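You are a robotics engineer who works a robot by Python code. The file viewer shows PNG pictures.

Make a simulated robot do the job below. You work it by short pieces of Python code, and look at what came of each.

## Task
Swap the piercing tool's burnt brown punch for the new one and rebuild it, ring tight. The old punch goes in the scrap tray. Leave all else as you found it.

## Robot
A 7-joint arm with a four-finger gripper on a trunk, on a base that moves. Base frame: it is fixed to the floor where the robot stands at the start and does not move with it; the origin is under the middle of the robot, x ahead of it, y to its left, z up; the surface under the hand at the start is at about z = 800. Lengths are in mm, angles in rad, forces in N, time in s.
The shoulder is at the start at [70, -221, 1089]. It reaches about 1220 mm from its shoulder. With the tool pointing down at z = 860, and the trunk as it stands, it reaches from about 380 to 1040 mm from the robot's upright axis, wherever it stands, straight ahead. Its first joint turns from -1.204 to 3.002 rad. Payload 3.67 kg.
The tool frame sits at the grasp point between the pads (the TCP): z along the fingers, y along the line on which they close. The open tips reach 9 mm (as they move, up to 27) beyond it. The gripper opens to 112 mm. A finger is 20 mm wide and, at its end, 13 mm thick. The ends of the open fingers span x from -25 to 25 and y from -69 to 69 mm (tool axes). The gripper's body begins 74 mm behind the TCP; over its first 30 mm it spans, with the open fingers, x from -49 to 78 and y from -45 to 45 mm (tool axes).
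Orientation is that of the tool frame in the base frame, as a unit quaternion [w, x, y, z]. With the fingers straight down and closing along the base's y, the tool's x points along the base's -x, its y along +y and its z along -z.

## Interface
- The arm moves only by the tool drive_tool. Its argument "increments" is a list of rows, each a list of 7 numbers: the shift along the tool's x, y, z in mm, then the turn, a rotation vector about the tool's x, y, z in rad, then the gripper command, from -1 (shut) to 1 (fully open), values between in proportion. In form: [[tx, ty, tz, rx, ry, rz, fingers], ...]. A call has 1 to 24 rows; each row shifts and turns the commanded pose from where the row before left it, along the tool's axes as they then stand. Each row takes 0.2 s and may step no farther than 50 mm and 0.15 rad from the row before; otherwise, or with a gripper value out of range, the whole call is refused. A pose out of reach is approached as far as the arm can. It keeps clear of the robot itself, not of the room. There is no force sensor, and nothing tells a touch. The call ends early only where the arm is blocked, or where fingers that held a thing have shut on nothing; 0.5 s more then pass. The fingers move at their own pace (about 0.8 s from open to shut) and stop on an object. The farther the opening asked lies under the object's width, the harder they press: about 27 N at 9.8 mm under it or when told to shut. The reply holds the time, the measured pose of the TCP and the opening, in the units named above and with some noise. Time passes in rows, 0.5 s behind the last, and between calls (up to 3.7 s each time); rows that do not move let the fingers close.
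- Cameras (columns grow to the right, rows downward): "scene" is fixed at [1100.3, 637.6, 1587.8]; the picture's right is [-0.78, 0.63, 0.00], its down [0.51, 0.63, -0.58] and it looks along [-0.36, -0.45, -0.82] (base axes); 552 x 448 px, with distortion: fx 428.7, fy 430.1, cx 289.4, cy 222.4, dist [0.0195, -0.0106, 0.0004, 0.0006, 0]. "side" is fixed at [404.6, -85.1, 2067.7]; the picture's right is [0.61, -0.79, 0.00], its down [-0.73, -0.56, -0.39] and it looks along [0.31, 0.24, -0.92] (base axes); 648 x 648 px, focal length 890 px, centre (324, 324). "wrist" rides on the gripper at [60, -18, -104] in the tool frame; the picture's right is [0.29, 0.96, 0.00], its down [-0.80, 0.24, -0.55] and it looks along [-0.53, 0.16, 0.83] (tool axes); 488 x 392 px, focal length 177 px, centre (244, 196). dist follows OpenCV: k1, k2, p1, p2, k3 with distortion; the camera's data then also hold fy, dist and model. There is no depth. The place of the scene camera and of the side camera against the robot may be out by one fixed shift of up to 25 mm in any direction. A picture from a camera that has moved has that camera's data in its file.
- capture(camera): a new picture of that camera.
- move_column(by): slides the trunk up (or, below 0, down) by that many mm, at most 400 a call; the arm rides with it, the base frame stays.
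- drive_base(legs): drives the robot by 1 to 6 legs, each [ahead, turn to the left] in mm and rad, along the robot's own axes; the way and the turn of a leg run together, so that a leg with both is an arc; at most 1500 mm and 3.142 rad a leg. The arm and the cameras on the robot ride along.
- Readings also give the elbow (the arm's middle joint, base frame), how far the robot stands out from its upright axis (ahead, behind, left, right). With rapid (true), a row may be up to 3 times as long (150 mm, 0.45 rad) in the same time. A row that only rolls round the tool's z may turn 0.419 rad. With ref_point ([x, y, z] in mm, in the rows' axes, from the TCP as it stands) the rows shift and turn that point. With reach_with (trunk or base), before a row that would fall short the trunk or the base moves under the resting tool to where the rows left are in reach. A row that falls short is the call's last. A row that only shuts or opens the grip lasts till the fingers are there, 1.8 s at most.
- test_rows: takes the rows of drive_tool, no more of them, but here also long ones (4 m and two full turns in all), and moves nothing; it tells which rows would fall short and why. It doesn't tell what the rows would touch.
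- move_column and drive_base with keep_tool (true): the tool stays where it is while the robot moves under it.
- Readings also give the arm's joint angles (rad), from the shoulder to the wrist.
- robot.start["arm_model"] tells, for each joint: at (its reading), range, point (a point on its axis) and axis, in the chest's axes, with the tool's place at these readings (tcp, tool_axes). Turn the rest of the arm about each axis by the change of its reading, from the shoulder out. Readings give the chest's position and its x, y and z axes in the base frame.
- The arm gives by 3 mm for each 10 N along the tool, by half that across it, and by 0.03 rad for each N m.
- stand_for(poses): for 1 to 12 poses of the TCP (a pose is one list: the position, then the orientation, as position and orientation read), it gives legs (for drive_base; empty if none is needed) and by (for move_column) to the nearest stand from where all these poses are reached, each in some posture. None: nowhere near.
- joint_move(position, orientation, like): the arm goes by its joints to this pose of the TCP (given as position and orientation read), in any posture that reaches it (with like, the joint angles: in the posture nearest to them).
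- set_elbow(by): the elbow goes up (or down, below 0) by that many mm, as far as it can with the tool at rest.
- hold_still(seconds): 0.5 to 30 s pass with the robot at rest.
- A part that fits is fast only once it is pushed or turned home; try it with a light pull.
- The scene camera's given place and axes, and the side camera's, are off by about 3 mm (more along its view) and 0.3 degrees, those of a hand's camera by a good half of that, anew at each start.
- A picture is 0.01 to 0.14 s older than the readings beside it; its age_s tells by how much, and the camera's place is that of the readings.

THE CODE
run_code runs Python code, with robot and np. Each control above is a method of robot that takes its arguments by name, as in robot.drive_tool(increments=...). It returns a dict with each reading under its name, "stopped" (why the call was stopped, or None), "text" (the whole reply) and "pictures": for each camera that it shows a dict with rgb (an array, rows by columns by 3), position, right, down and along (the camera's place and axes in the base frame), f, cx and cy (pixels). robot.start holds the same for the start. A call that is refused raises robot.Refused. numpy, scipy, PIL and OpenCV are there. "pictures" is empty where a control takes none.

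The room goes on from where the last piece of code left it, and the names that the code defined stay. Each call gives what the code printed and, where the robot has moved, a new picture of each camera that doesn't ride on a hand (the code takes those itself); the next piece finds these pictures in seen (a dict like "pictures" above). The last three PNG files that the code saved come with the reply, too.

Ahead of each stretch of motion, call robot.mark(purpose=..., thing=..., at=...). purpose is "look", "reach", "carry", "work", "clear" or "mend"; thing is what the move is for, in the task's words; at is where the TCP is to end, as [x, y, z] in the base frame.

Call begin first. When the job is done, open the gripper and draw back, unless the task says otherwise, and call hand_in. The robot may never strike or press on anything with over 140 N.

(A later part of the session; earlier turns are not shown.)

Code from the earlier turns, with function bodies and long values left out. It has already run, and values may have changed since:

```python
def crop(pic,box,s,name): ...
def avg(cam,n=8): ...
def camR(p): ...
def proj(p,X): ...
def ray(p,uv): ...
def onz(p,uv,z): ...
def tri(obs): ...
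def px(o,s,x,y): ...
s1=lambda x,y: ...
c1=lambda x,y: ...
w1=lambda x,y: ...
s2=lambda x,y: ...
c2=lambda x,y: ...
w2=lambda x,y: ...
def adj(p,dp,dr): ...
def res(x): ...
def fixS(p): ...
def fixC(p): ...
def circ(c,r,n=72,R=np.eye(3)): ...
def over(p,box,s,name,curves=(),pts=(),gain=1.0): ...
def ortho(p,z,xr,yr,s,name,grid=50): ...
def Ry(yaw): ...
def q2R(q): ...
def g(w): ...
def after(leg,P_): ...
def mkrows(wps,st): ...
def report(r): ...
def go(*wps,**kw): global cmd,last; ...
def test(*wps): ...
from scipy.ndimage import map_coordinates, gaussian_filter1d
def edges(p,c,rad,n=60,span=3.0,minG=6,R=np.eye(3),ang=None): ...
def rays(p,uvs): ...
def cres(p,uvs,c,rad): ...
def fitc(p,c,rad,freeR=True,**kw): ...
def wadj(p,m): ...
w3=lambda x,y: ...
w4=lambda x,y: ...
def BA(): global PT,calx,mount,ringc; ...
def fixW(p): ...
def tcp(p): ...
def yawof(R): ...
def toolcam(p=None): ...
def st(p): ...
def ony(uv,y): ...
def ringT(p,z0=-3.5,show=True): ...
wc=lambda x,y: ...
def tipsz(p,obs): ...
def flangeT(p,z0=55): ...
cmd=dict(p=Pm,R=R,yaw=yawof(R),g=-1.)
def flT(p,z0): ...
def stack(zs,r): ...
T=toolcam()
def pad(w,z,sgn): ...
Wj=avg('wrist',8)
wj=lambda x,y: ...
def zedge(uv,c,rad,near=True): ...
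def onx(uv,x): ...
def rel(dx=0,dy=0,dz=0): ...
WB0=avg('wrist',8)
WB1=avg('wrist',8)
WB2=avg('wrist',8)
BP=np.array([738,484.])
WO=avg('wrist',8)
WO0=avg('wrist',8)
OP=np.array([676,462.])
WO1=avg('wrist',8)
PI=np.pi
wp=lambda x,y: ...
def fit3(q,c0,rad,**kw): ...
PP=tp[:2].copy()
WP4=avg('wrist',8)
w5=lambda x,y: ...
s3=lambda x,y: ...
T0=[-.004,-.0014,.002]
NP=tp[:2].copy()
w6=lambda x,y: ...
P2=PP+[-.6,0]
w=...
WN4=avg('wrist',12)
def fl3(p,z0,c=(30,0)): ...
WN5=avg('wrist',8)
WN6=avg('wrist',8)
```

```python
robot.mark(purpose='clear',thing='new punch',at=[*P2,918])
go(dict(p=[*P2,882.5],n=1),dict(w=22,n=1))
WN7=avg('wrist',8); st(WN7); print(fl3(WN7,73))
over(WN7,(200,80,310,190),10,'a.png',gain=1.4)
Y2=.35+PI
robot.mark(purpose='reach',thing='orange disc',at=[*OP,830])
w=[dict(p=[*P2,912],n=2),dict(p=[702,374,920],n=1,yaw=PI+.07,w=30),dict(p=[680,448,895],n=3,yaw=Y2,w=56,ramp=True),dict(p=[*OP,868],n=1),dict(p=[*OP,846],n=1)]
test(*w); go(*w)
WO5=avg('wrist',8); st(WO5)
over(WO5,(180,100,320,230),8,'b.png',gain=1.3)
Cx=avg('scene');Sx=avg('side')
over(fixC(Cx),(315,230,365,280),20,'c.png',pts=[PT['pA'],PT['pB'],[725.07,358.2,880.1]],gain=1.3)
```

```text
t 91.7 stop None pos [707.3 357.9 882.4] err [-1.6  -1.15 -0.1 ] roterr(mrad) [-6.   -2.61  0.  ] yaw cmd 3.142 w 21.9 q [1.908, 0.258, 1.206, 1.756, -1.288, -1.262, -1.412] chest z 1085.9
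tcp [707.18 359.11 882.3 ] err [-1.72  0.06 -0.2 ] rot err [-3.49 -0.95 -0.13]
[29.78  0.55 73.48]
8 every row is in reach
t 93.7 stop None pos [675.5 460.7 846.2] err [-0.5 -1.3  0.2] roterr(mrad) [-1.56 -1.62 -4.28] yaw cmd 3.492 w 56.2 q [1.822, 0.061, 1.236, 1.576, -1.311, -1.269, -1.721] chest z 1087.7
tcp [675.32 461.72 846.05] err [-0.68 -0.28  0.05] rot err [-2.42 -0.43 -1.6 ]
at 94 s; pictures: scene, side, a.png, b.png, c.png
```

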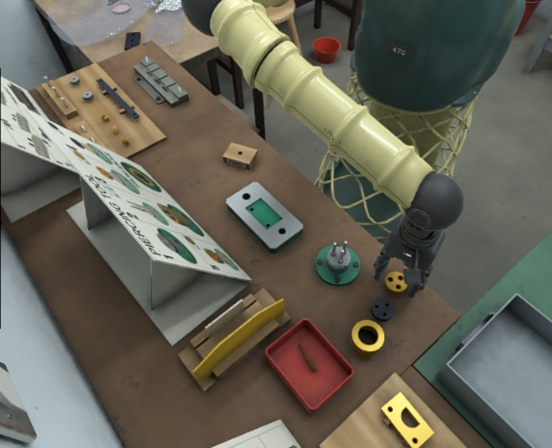

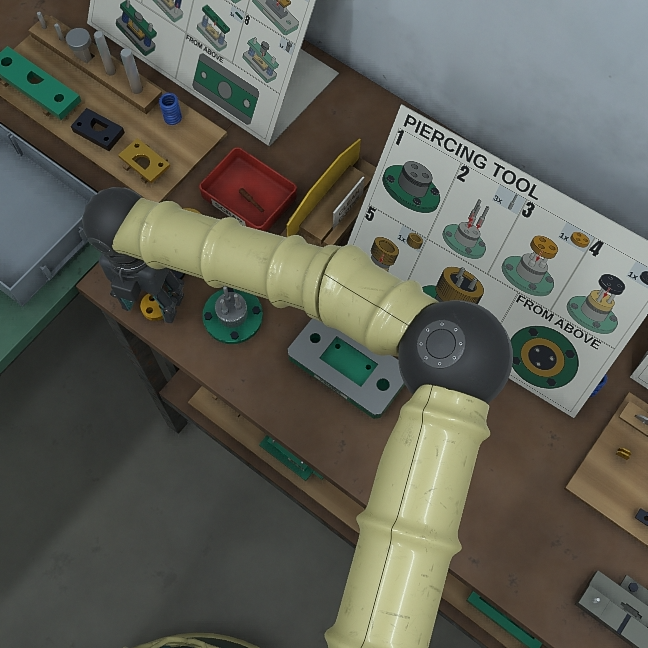

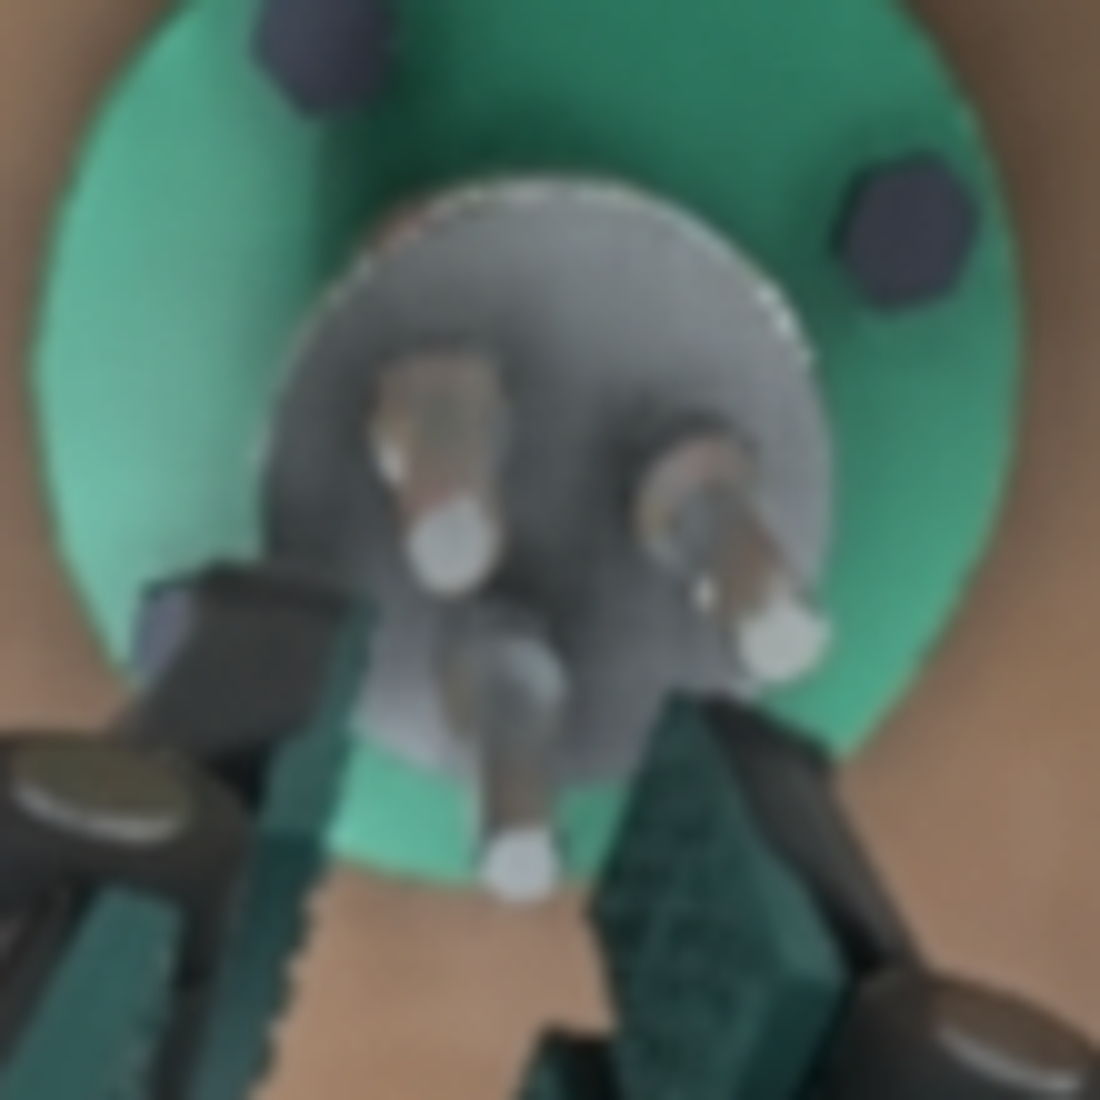

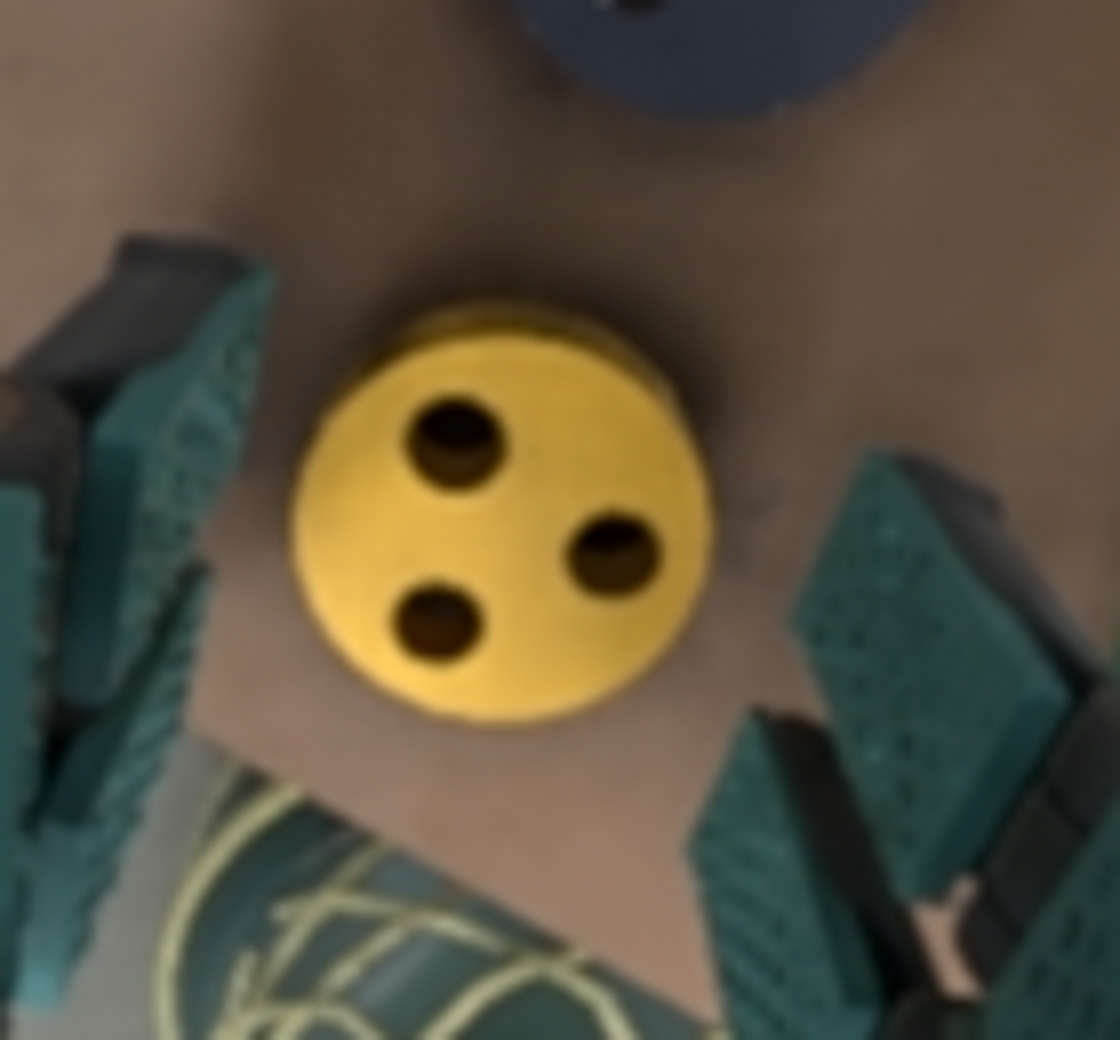

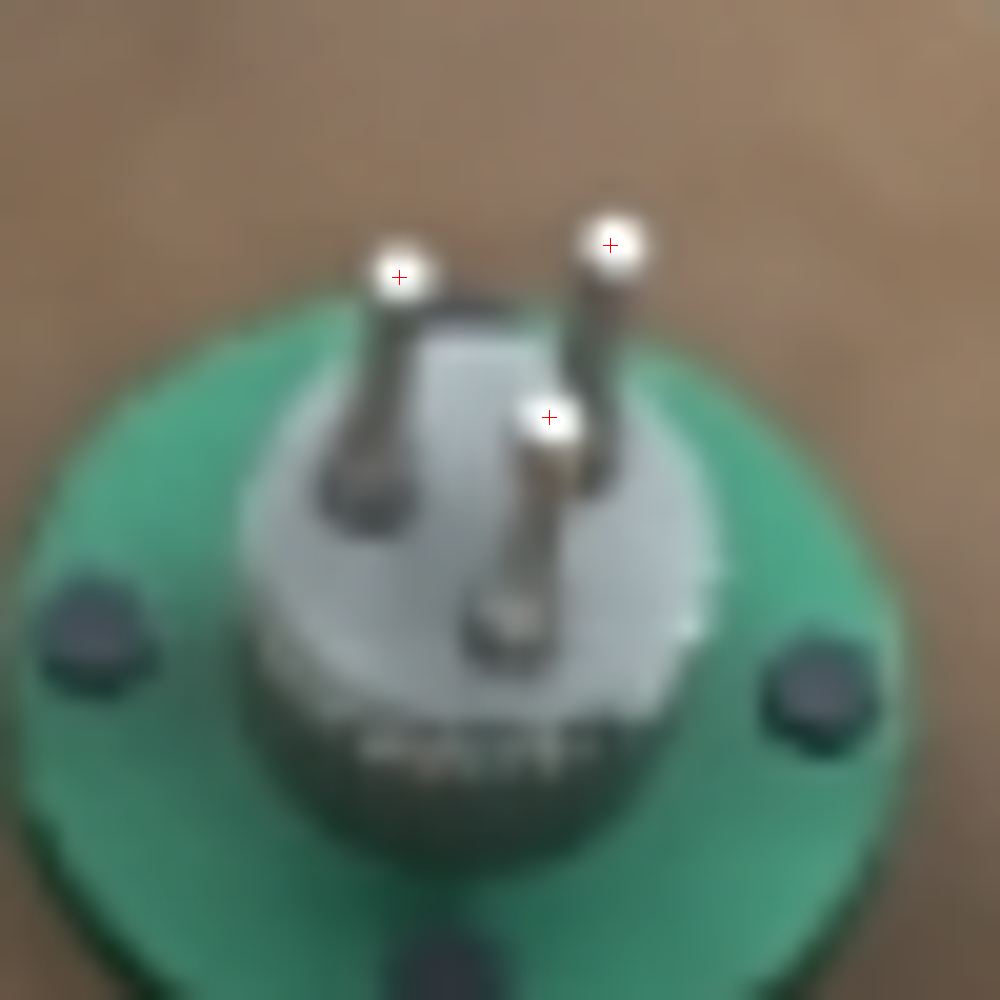

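```python
def holes(p,z,r_,c0=(0,0),yaw=None,show=True):
    yaw=cmd['yaw'] if yaw is None else yaw
    qq=toolcam(p); H=[]; an=np.radians([180,-60,60])
    for a in an:
        g0=np.r_[c0,z]+Ry(yaw).T@[12*np.cos(a),12*np.sin(a),0]
        c1_,r1,e=fitc(qq,g0,r_,span=2.2,n=30); H.append(c1_)
        if show: print('  ',c1_,round(r1,2),len(e))
    H=np.array(H); m=H.mean(0); d=(H-m)@Ry(yaw).T
    da=(np.arctan2(d[:,1],d[:,0])-an+PI)%(2*PI)-PI
    if show: print('  mean',m,np.linalg.norm(H-m,axis=1),'angle err deg',np.degrees(da))
    return m,da.mean(),H
m,da,H=holes(WO5,34.5,5.25,(1,0))
tp=rel(m[0],m[1],0)
go(dict(p=[*tp[:2],829.3],n=2,w=52),dict(w=0,n=1))
WO6=avg('wrist',8); st(WO6); m,da,H=holes(WO6,18.6,5.25)
over(WO6,(180,110,320,240),8,'b.png',gain=1.3)
```

```text
[-10.5   -4.49  34.5 ] 4.93 30
   [ 2.76 11.39 34.5 ] 5.0 30
   [ 9.84 -8.11 34.5 ] 5.06 30
  mean [ 0.7 -0.4 34.5] [11.92 11.97 11.95] angle err deg [ 0.01 -0.03  0.2 ]
t 95.8 stop None pos [675.  461.8 830.5] err [-1.52 -0.82  1.2 ] roterr(mrad) [-1.91  0.35 -2.31] yaw cmd 3.492 w 42.1 q [1.798, 0.059, 1.23, 1.573, -1.332, -1.26, -1.717] chest z 1087.8
tcp [675.71 461.65 829.94] err [-0.81 -0.97  0.64] rot err [-2.6   1.22 -2.67]
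   [-12.01  -4.    18.6 ] 5.09 30
   [ 1.5  12.04 18.6 ] 5.14 30
   [ 8.59 -7.64 18.6 ] 5.19 30
  mean [-0.64  0.13 18.6 ] [12.1  12.1  12.07] angle err deg [0.07 0.23 0.17]
at 96 s; pictures: scene, side, b.png
```

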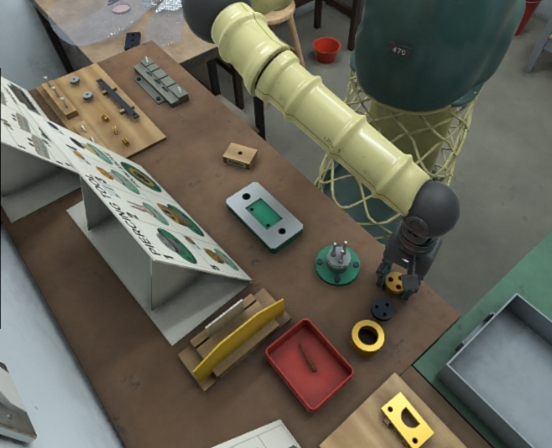

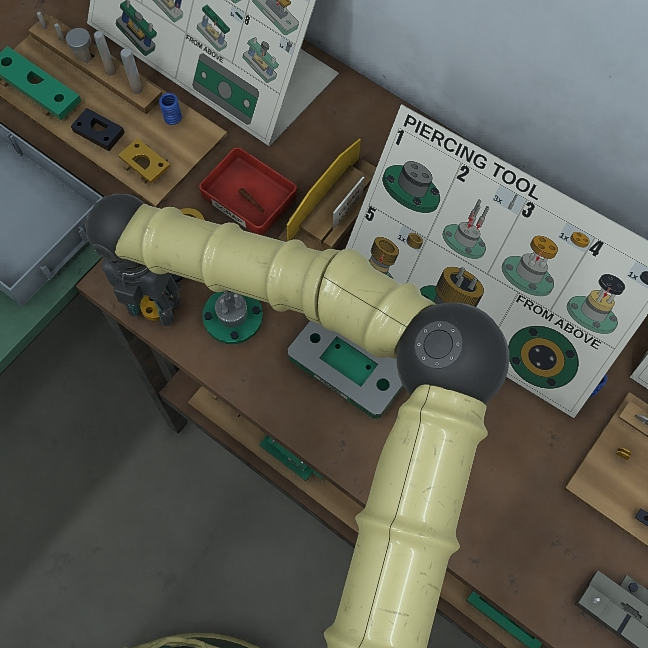

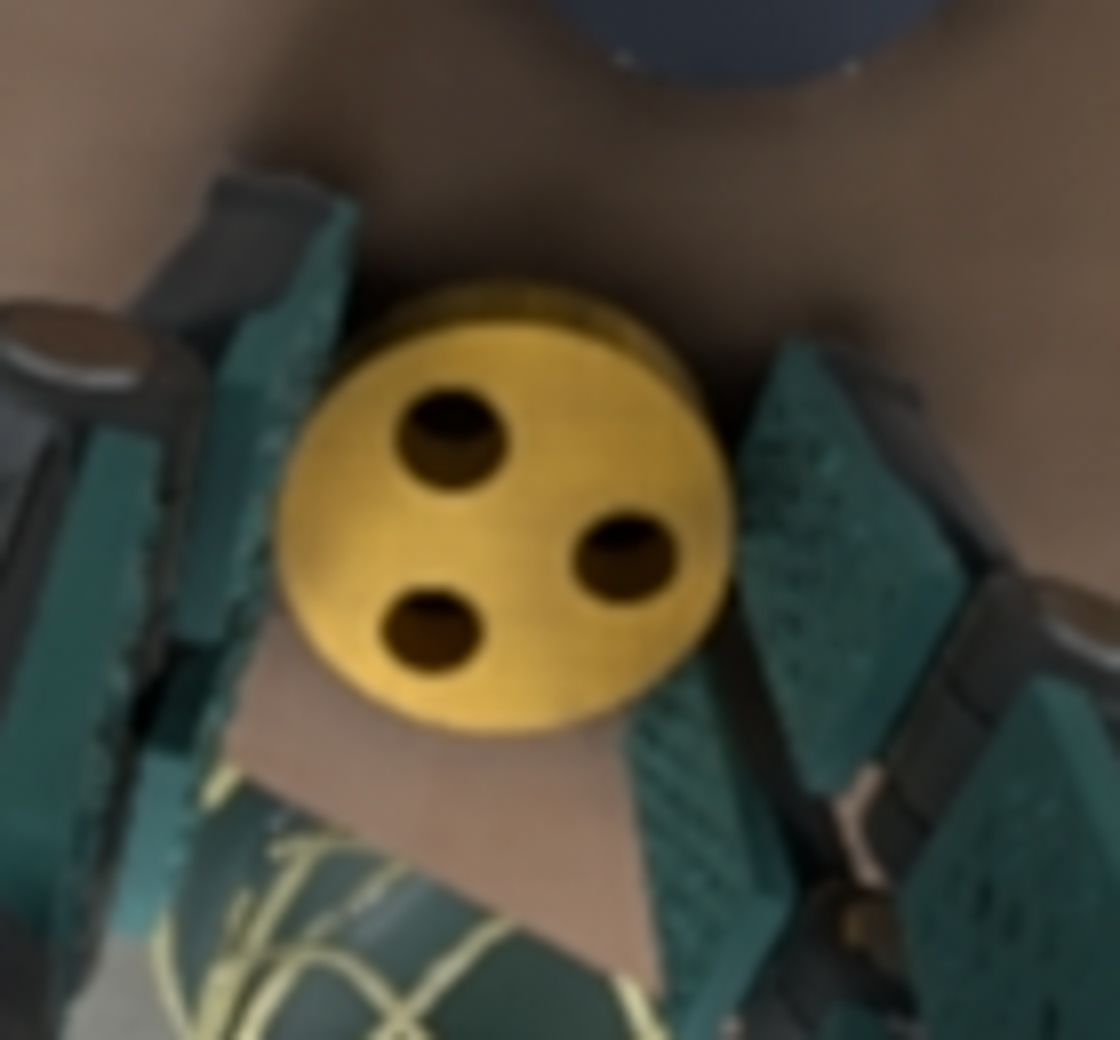

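```python
A2=np.array([739.0,359.1])
robot.mark(purpose='carry',thing='orange disc',at=[*A2,870])
w=[dict(p=[*cmd['p'][:2],850],n=1),dict(p=[681,454,890],n=1),dict(p=[697,428,922],n=1),dict(p=[733,369,928],n=2),dict(p=[*A2,921],n=1),dict(p=[*A2,914],n=1)]
go(*w)
WO7=avg('wrist',8); st(WO7); m,da,H=holes(WO7,18.6,5.25); print(flT(WO7,105))
over(WO7,(180,95,320,225),8,'a.png',gain=1.3)
```

```text
t 97.7 stop None pos [737.2 357.  914.5] err [-1.8 -2.1  0.5] roterr(mrad) [ 0.76 -3.24 -2.3 ] yaw cmd 3.492 w 42.1 q [1.899, 0.286, 1.262, 1.7, -1.281, -1.333, -1.824] chest z 1087.9
tcp [738.98 357.06 914.48] err [-0.02 -2.04  0.48] rot err [ 0.18  0.19 -1.05]
   [-11.79  -4.06  18.6 ] 5.22 30
   [ 1.58 11.99 18.6 ] 5.21 26
   [ 8.83 -7.62 18.6 ] 5.42 29
  mean [-0.46  0.1  18.6 ] [12.07 12.06 12.08] angle err deg [-0.12 -0.21 -0.22]
[ -1.46  -1.5  108.42]
at 98 s; pictures: scene, side, a.png
```

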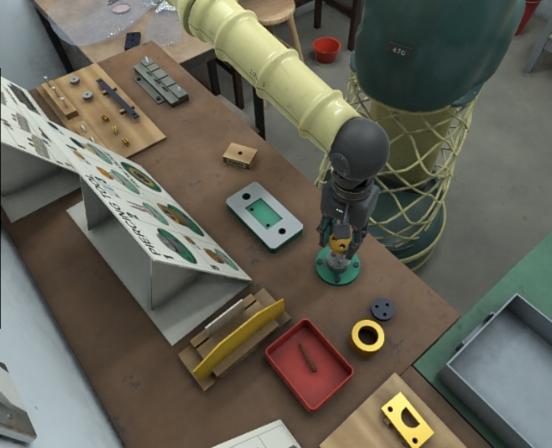

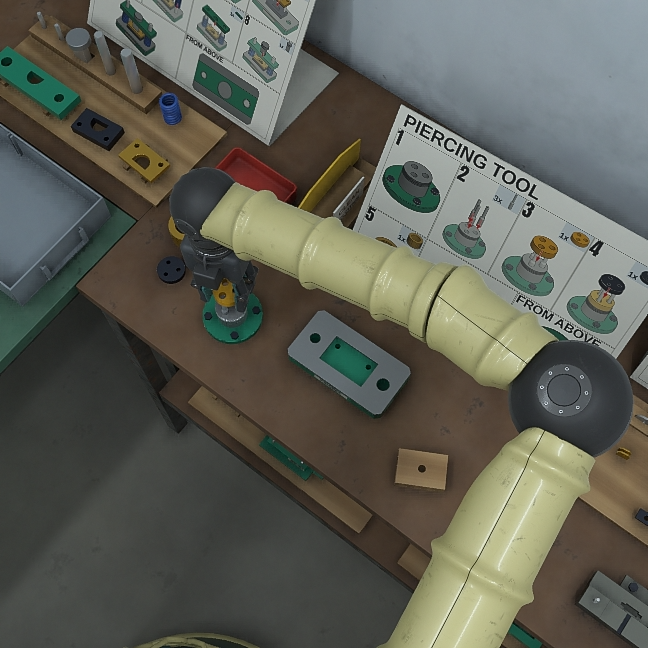

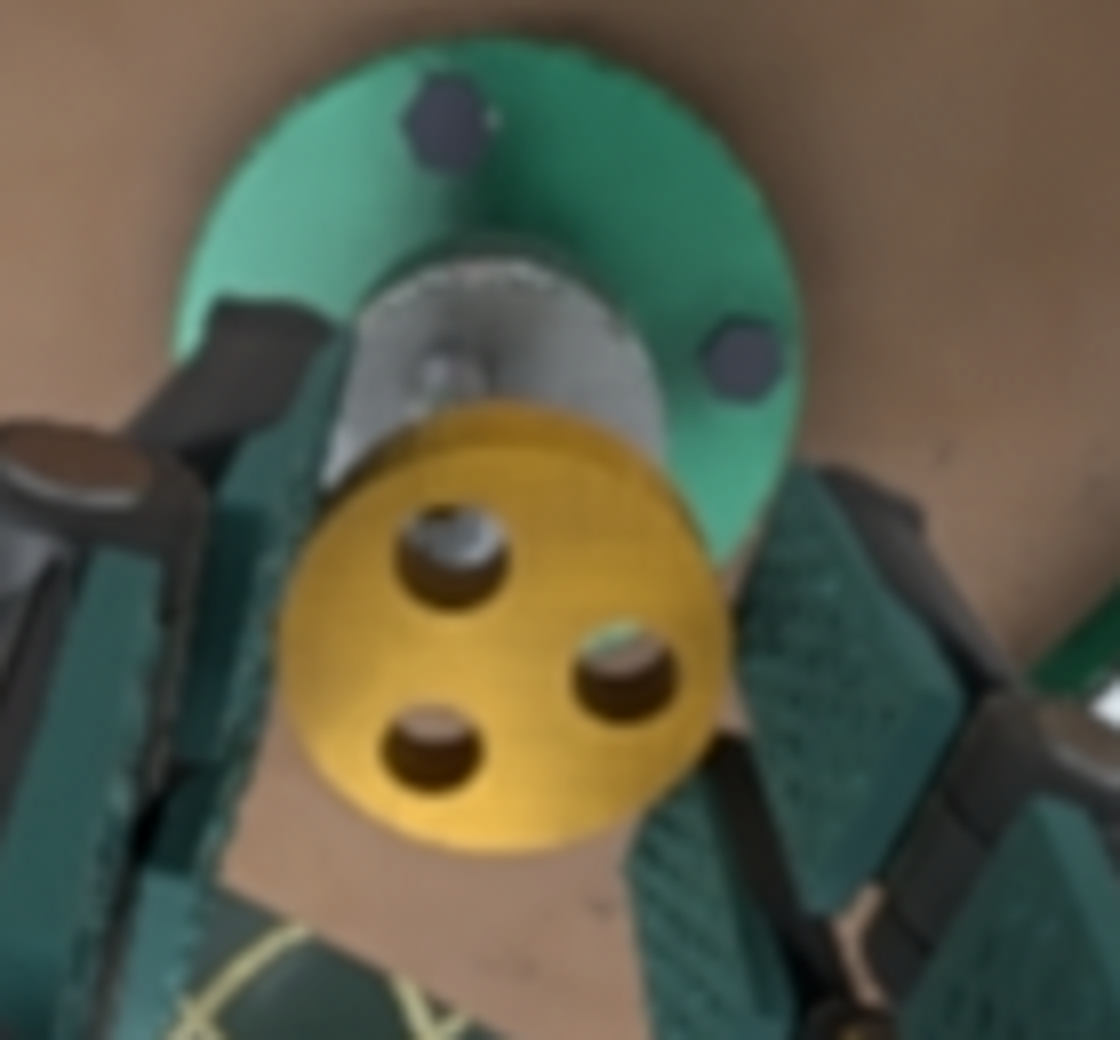

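```python
def bolts(p,z,c0=(0,0),yaw=None):
    yaw=yawof(tcp(p)[1]) if yaw is None else yaw
    q=toolcam(p); im=p['rgb'].astype(float); gr=(im[...,1]-im[...,0])/(im.sum(2)+1)
    out=[]
    for a in np.radians([45,135,225,315]):
        d=Ry(yaw).T@[37*np.cos(a),37*np.sin(a),0]
        if d[0]<5: continue
        c=np.r_[c0,z]+d
        for it in range(4):
            gx,gy=np.meshgrid(np.arange(-8,8.01,.2),np.arange(-8,8.01,.2)); k=np.hypot(gx,gy)<8; gx,gy=gx[k],gy[k]
            uv=proj(q,c+np.c_[gx,gy,0*gx])-.5; v=map_coordinates(gr,[uv[:,1],uv[:,0]],order=1)
            rr=np.hypot(gx,gy); lo=np.median(v[rr<3]); hi=np.median(v[rr>7.3])
            wgt=np.clip(((hi-v)/(hi-lo)-.3)/.4,0,1); c=c+[wgt@gx/wgt.sum(),wgt@gy/wgt.sum(),0]
        out.append(c-d)
    out=np.array(out); return out.mean(0),out[0]-out[1]
for nm,p,z in [('Wj',Wj,884.4),('WB0',WB0,882.8),('WB1',WB1,889.3),('WB2',WB2,912.3),('WO',WO,871.4),('WO0',WO0,870.3),('WO1',WO1,881.2),('WO7',WO7,914.4)]:
    print(nm,*bolts(p,z-814))
print('tips Wj',onz(T,wj(558,725),4.2)/2+onz(T,wj(375,613),4.2)/2-Ry(.35).T@[6,0,0])
print('tips WB1',onz(T,wj(550,691),9.1)/2+onz(T,wj(371,580),9.1)/2-Ry(.35).T@[6,0,0])
print('tips WO1',onz(T,wj(561,743),1)/2+onz(T,wj(370,626),1)/2-Ry(.35).T@[6,0,0])
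print('WN7',bolts(WN7,882.4-814,(30,0)),[onz(T,w5(*uv),2.2) for uv in [(450,549),(779,640),(519,866)]])
```

```text
Wj [-0.73  0.25 70.4 ] [ 0.23 -0.2   0.  ]
WB0 [-0.94  0.94 68.8 ] [0.08 2.22 0.  ]
WB1 [-0.26 -0.07 75.3 ] [0.19 0.73 0.  ]
WB2 [ 0.29  0.15 98.3 ] [0.66 1.31 0.  ]
WO [-0.66 -0.1  57.4 ] [0.39 1.16 0.  ]
WO0 [ 0.12  3.45 56.3 ] [1.98 8.12 0.  ]
WO1 [-0.43  1.42 67.2 ] [0.12 2.7  0.  ]
WO7 [ -0.98  -1.82 100.4 ] [-1.12 -0.39  0.  ]
tips Wj [-0.67  0.69  4.2 ]
tips WB1 [-0.32 -0.13  9.1 ]
tips WO1 [-0.26  0.59  1.  ]
WN7 (array([29.79,  0.3 , 68.4 ]), array([-0.69, -0.38,  0.  ])) [array([35.58, -9.33,  2.2 ]), array([36.19, 11.2 ,  2.2 ]), array([17.68,  0.83,  2.2 ])]
at 98 s; pictures: none, as the robot has not moved
```

```python
A2=rel(-.3,-1.4,0)[:2]
go(dict(p=[*A2,912],n=1),dict(p=[*A2,906],n=2),dict(p=[*A2,884],n=3))
WO8=avg('wrist',8); st(WO8); print(bolts(WO8,70.3),flT(WO8,75))
over(WO8,(180,110,320,240),8,'a.png',gain=1.3)
```

```text
t 99.2 stop None pos [736.7 359.2 883.3] err [-1.54 -1.11 -0.7 ] roterr(mrad) [ 0.76 -3.24 -2.3 ] yaw cmd 3.492 w 42.1 q [1.869, 0.278, 1.241, 1.702, -1.312, -1.304, -1.812] chest z 1088.3
tcp [737.63 358.21 884.68] err [-0.61 -2.1   0.68] rot err [0.82 0.53 1.18]
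(array([-0.25,  1.63, 70.3 ]), array([-0.42, -1.55,  0.  ])) [-0.46  1.73 79.73]
at 99 s; pictures: scene, side, a.png
```

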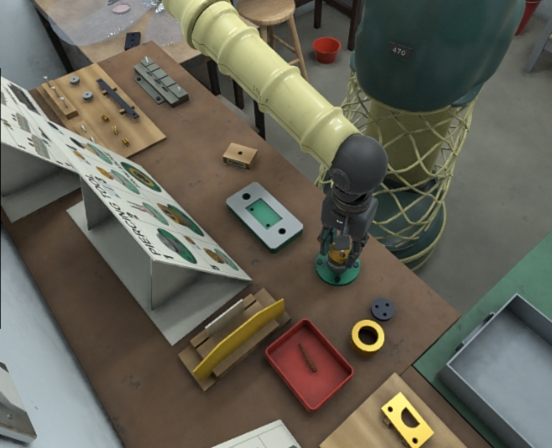

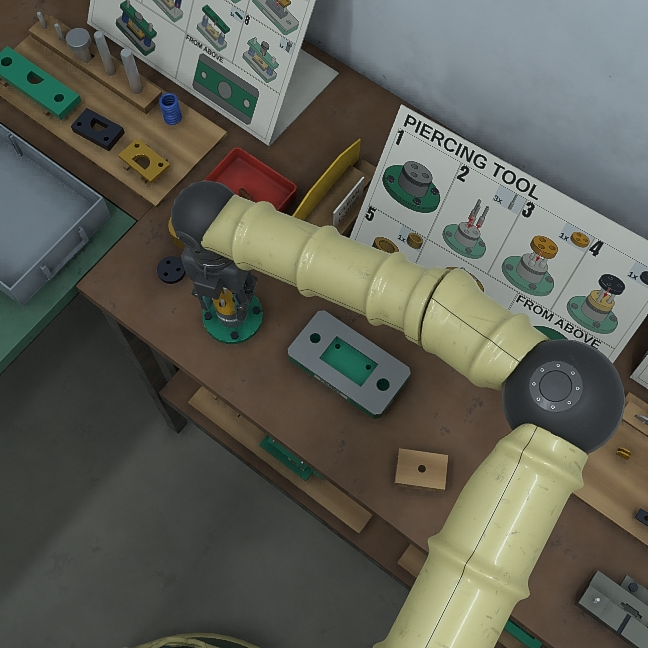

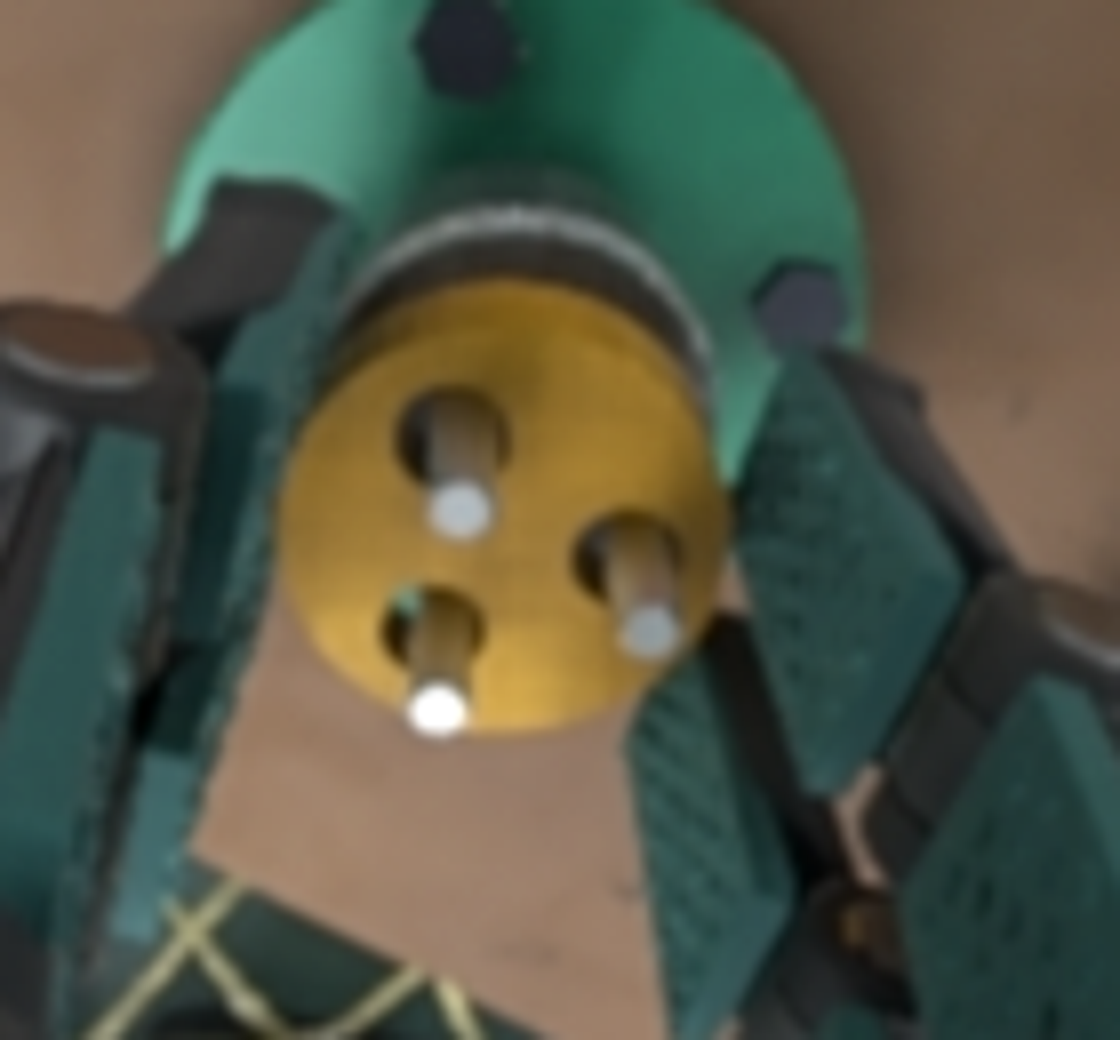

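```python
tp3=np.array([onz(T,wj(*uv),3.9) for uv in [(438,709),(649,629),(460,511)]]); mt=tp3.mean(0); print(tp3-mt,H-m,mt)
A2=rel(mt[0]+.55,mt[1]-.1,0)[:2]; print(A2)
go(dict(p=[*A2,881],n=1),dict(p=[*A2,874],n=3))
WO9=avg('wrist',8); st(WO9); print(bolts(WO9,60.3))
over(WO9,(180,110,320,240),8,'a.png',gain=1.3)
```

```text
[[-11.3   -4.06  -0.  ]
 [  2.47  11.66   0.  ]
 [  8.83  -7.59   0.  ]] [[-11.33  -4.16   0.  ]
 [  2.04  11.89   0.  ]
 [  9.29  -7.72   0.  ]] [0.28 1.08 3.9 ]
[739.35 359.68]
t 100.2 stop None pos [737.5 358.  875.2] err [-1.85 -1.68  1.2 ] roterr(mrad) [ 0.76 -3.24 -2.3 ] yaw cmd 3.492 w 42.1 q [1.862, 0.278, 1.229, 1.703, -1.321, -1.292, -1.81] chest z 1088.2
tcp [738.53 358.1  873.78] err [-0.82 -1.57 -0.22] rot err [-0.14 -2.07 -0.64]
(array([ 0.52,  1.77, 60.3 ]), array([-1.68, -4.63,  0.  ]))
at 100 s; pictures: scene, side, a.png
```

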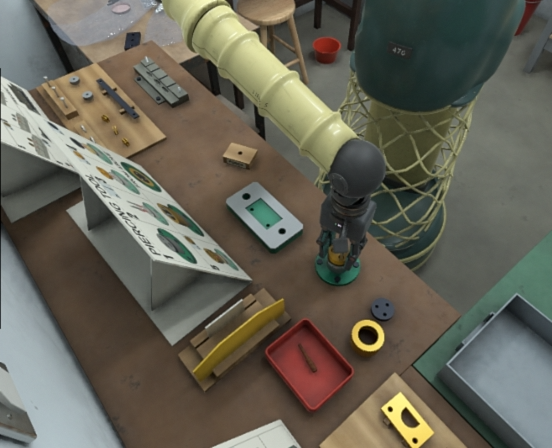

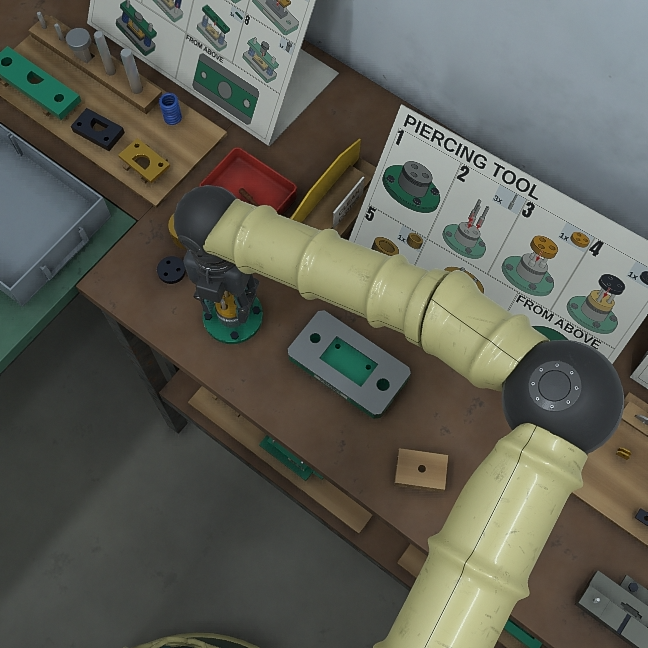

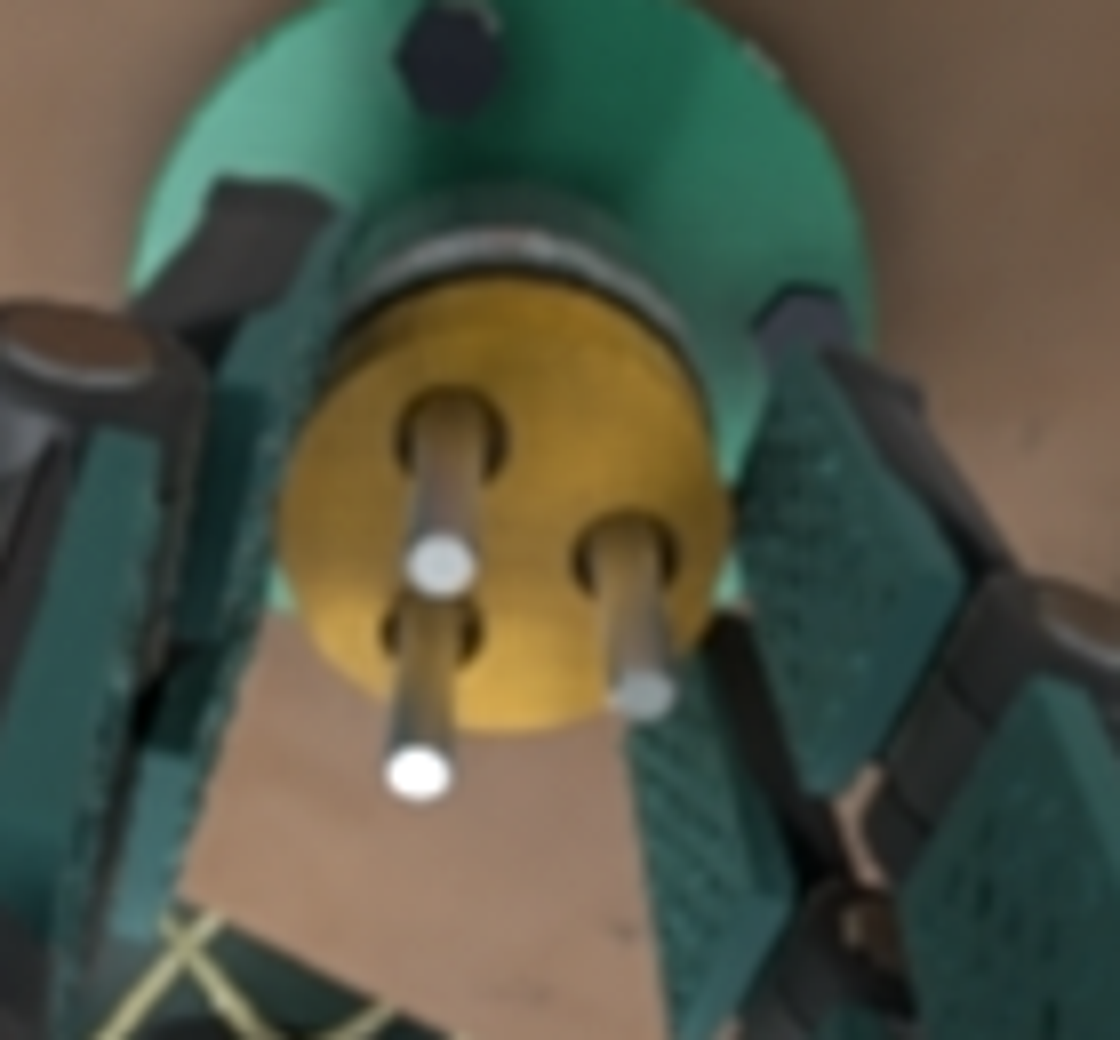

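```python
tp3=np.array([onz(T,wj(*uv),-5.8) for uv in [(418,773),(642,692),(441,566)]]); print(tp3.mean(0))
robot.mark(purpose='work',thing='orange disc',at=[*A2,870])
go(dict(p=[*A2,866.5],n=2))
WO10=avg('wrist',8); st(WO10)
over(WO10,(180,110,320,240),8,'a.png',gain=1.3)
```

```text
[-0.18 -0.14 -5.8 ]
t 100.9 stop None pos [738.7 358.1 871. ] err [-0.65 -1.58  4.5 ] roterr(mrad) [-1.21 -3.58 -0.33] yaw cmd 3.492 w 42.1 q [1.859, 0.274, 1.223, 1.7, -1.323, -1.286, -1.812] chest z 1088.4
tcp [737.33 357.56 868.99] err [-2.02 -2.12  2.49] rot err [-1.44 -1.04 -0.36]
at 101 s; pictures: scene, side, a.png
```

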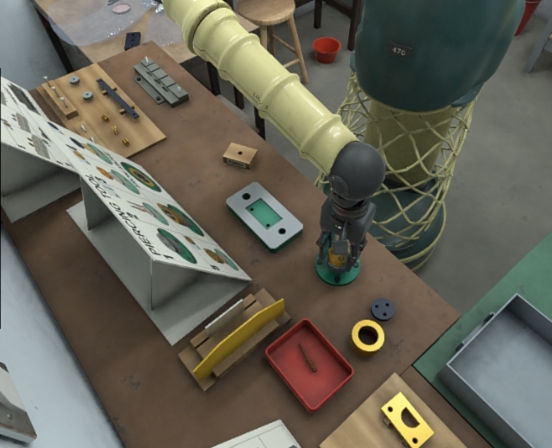

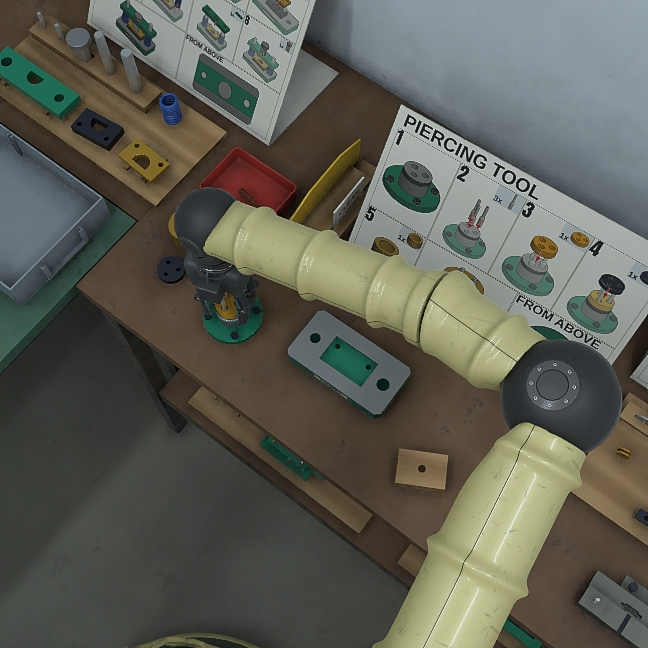

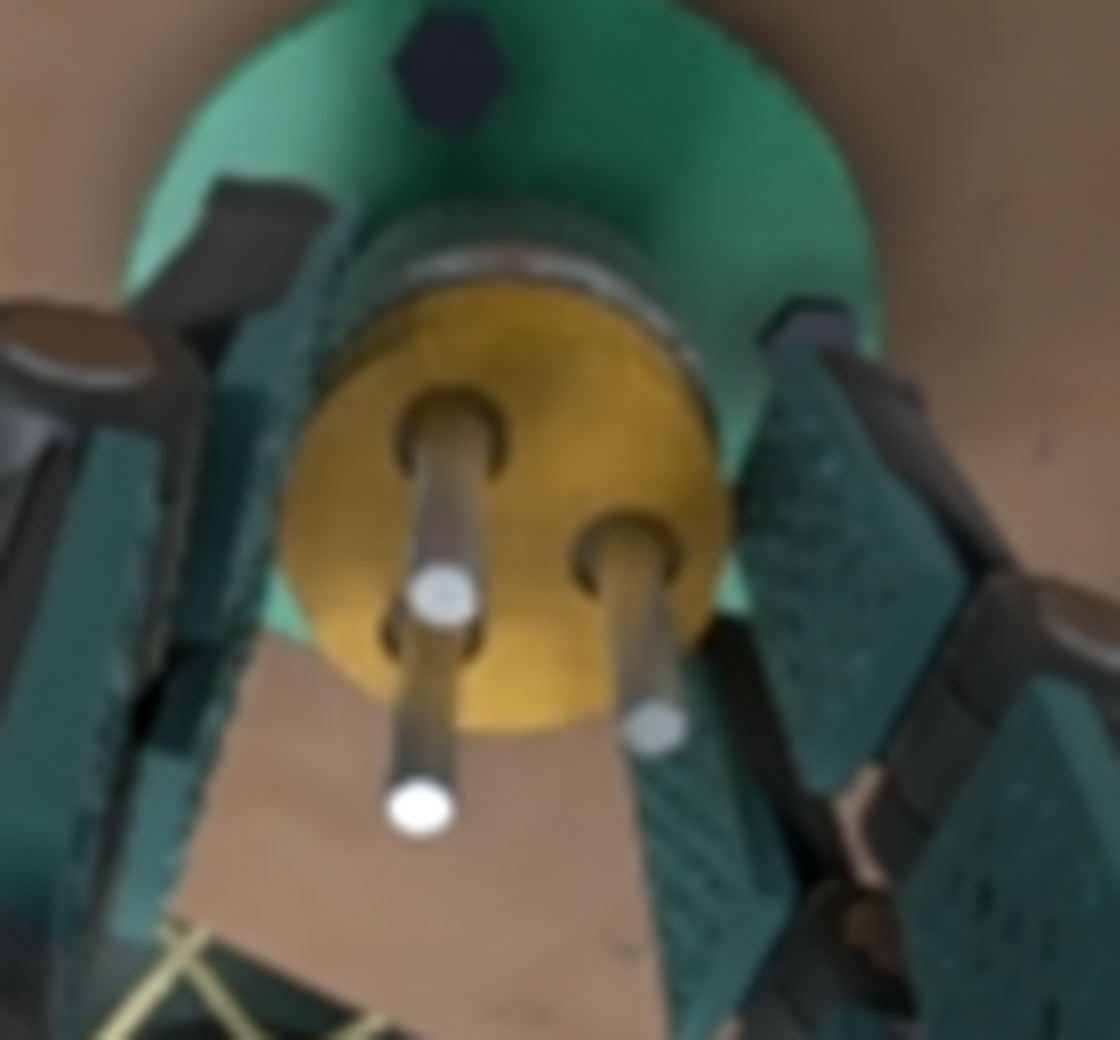

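```python
robot.mark(purpose='clear',thing='orange disc',at=[*A2,912])
go(dict(p=[*A2,869.5],n=1),dict(w=55,n=1))
WO11=avg('wrist',8); st(WO11)
robot.mark(purpose='reach',thing='black disc',at=[*BP,829.5])
B2=BP+[.4,.6]
go(dict(p=[*A2,912],n=2),dict(p=[739,376,922],n=1),dict(p=[738.5,460,902],n=2),dict(p=[738.4,481,872],n=1),dict(p=[*B2,843],n=2))
WB5=avg('wrist',8); st(WB5); m,da,H=holes(WB5,33.3,3.15)
over(WO11,(180,110,320,240),8,'a.png',gain=1.3)
over(WB5,(180,100,320,230),8,'b.png',gain=1.9)
```

```text
t 101.6 stop None pos [738.9 358.1 870.7] err [-0.45 -1.58  1.2 ] roterr(mrad) [-3.52 -1.97 -2.31] yaw cmd 3.492 w 55.4 q [1.861, 0.274, 1.222, 1.7, -1.321, -1.286, -1.812] chest z 1088.2
tcp [737.59 357.47 868.68] err [-1.76 -2.21 -0.82] rot err [-2.33  0.25 -0.55]
t 103.7 stop None pos [735.7 483.7 844. ] err [-2.7 -0.9  1. ] roterr(mrad) [ 0.41 -1.27 -0.34] yaw cmd 3.492 w 55.4 q [1.778, 0.038, 1.246, 1.405, -1.307, -1.307, -1.857] chest z 1088.3
tcp [736.25 484.38 843.17] err [-2.15 -0.22  0.17] rot err [-0.74  1.09  0.59]
   [-10.61  -3.86  33.3 ] 2.85 30
   [ 2.75 12.04 33.3 ] 2.87 30
   [ 9.91 -7.5  33.3 ] 3.07 30
  mean [ 0.69  0.23 33.3 ] [12.01 11.99 12.04] angle err deg [ 0.17 -0.03 -0.01]
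at 104 s; pictures: scene, side, a.png, b.png
```

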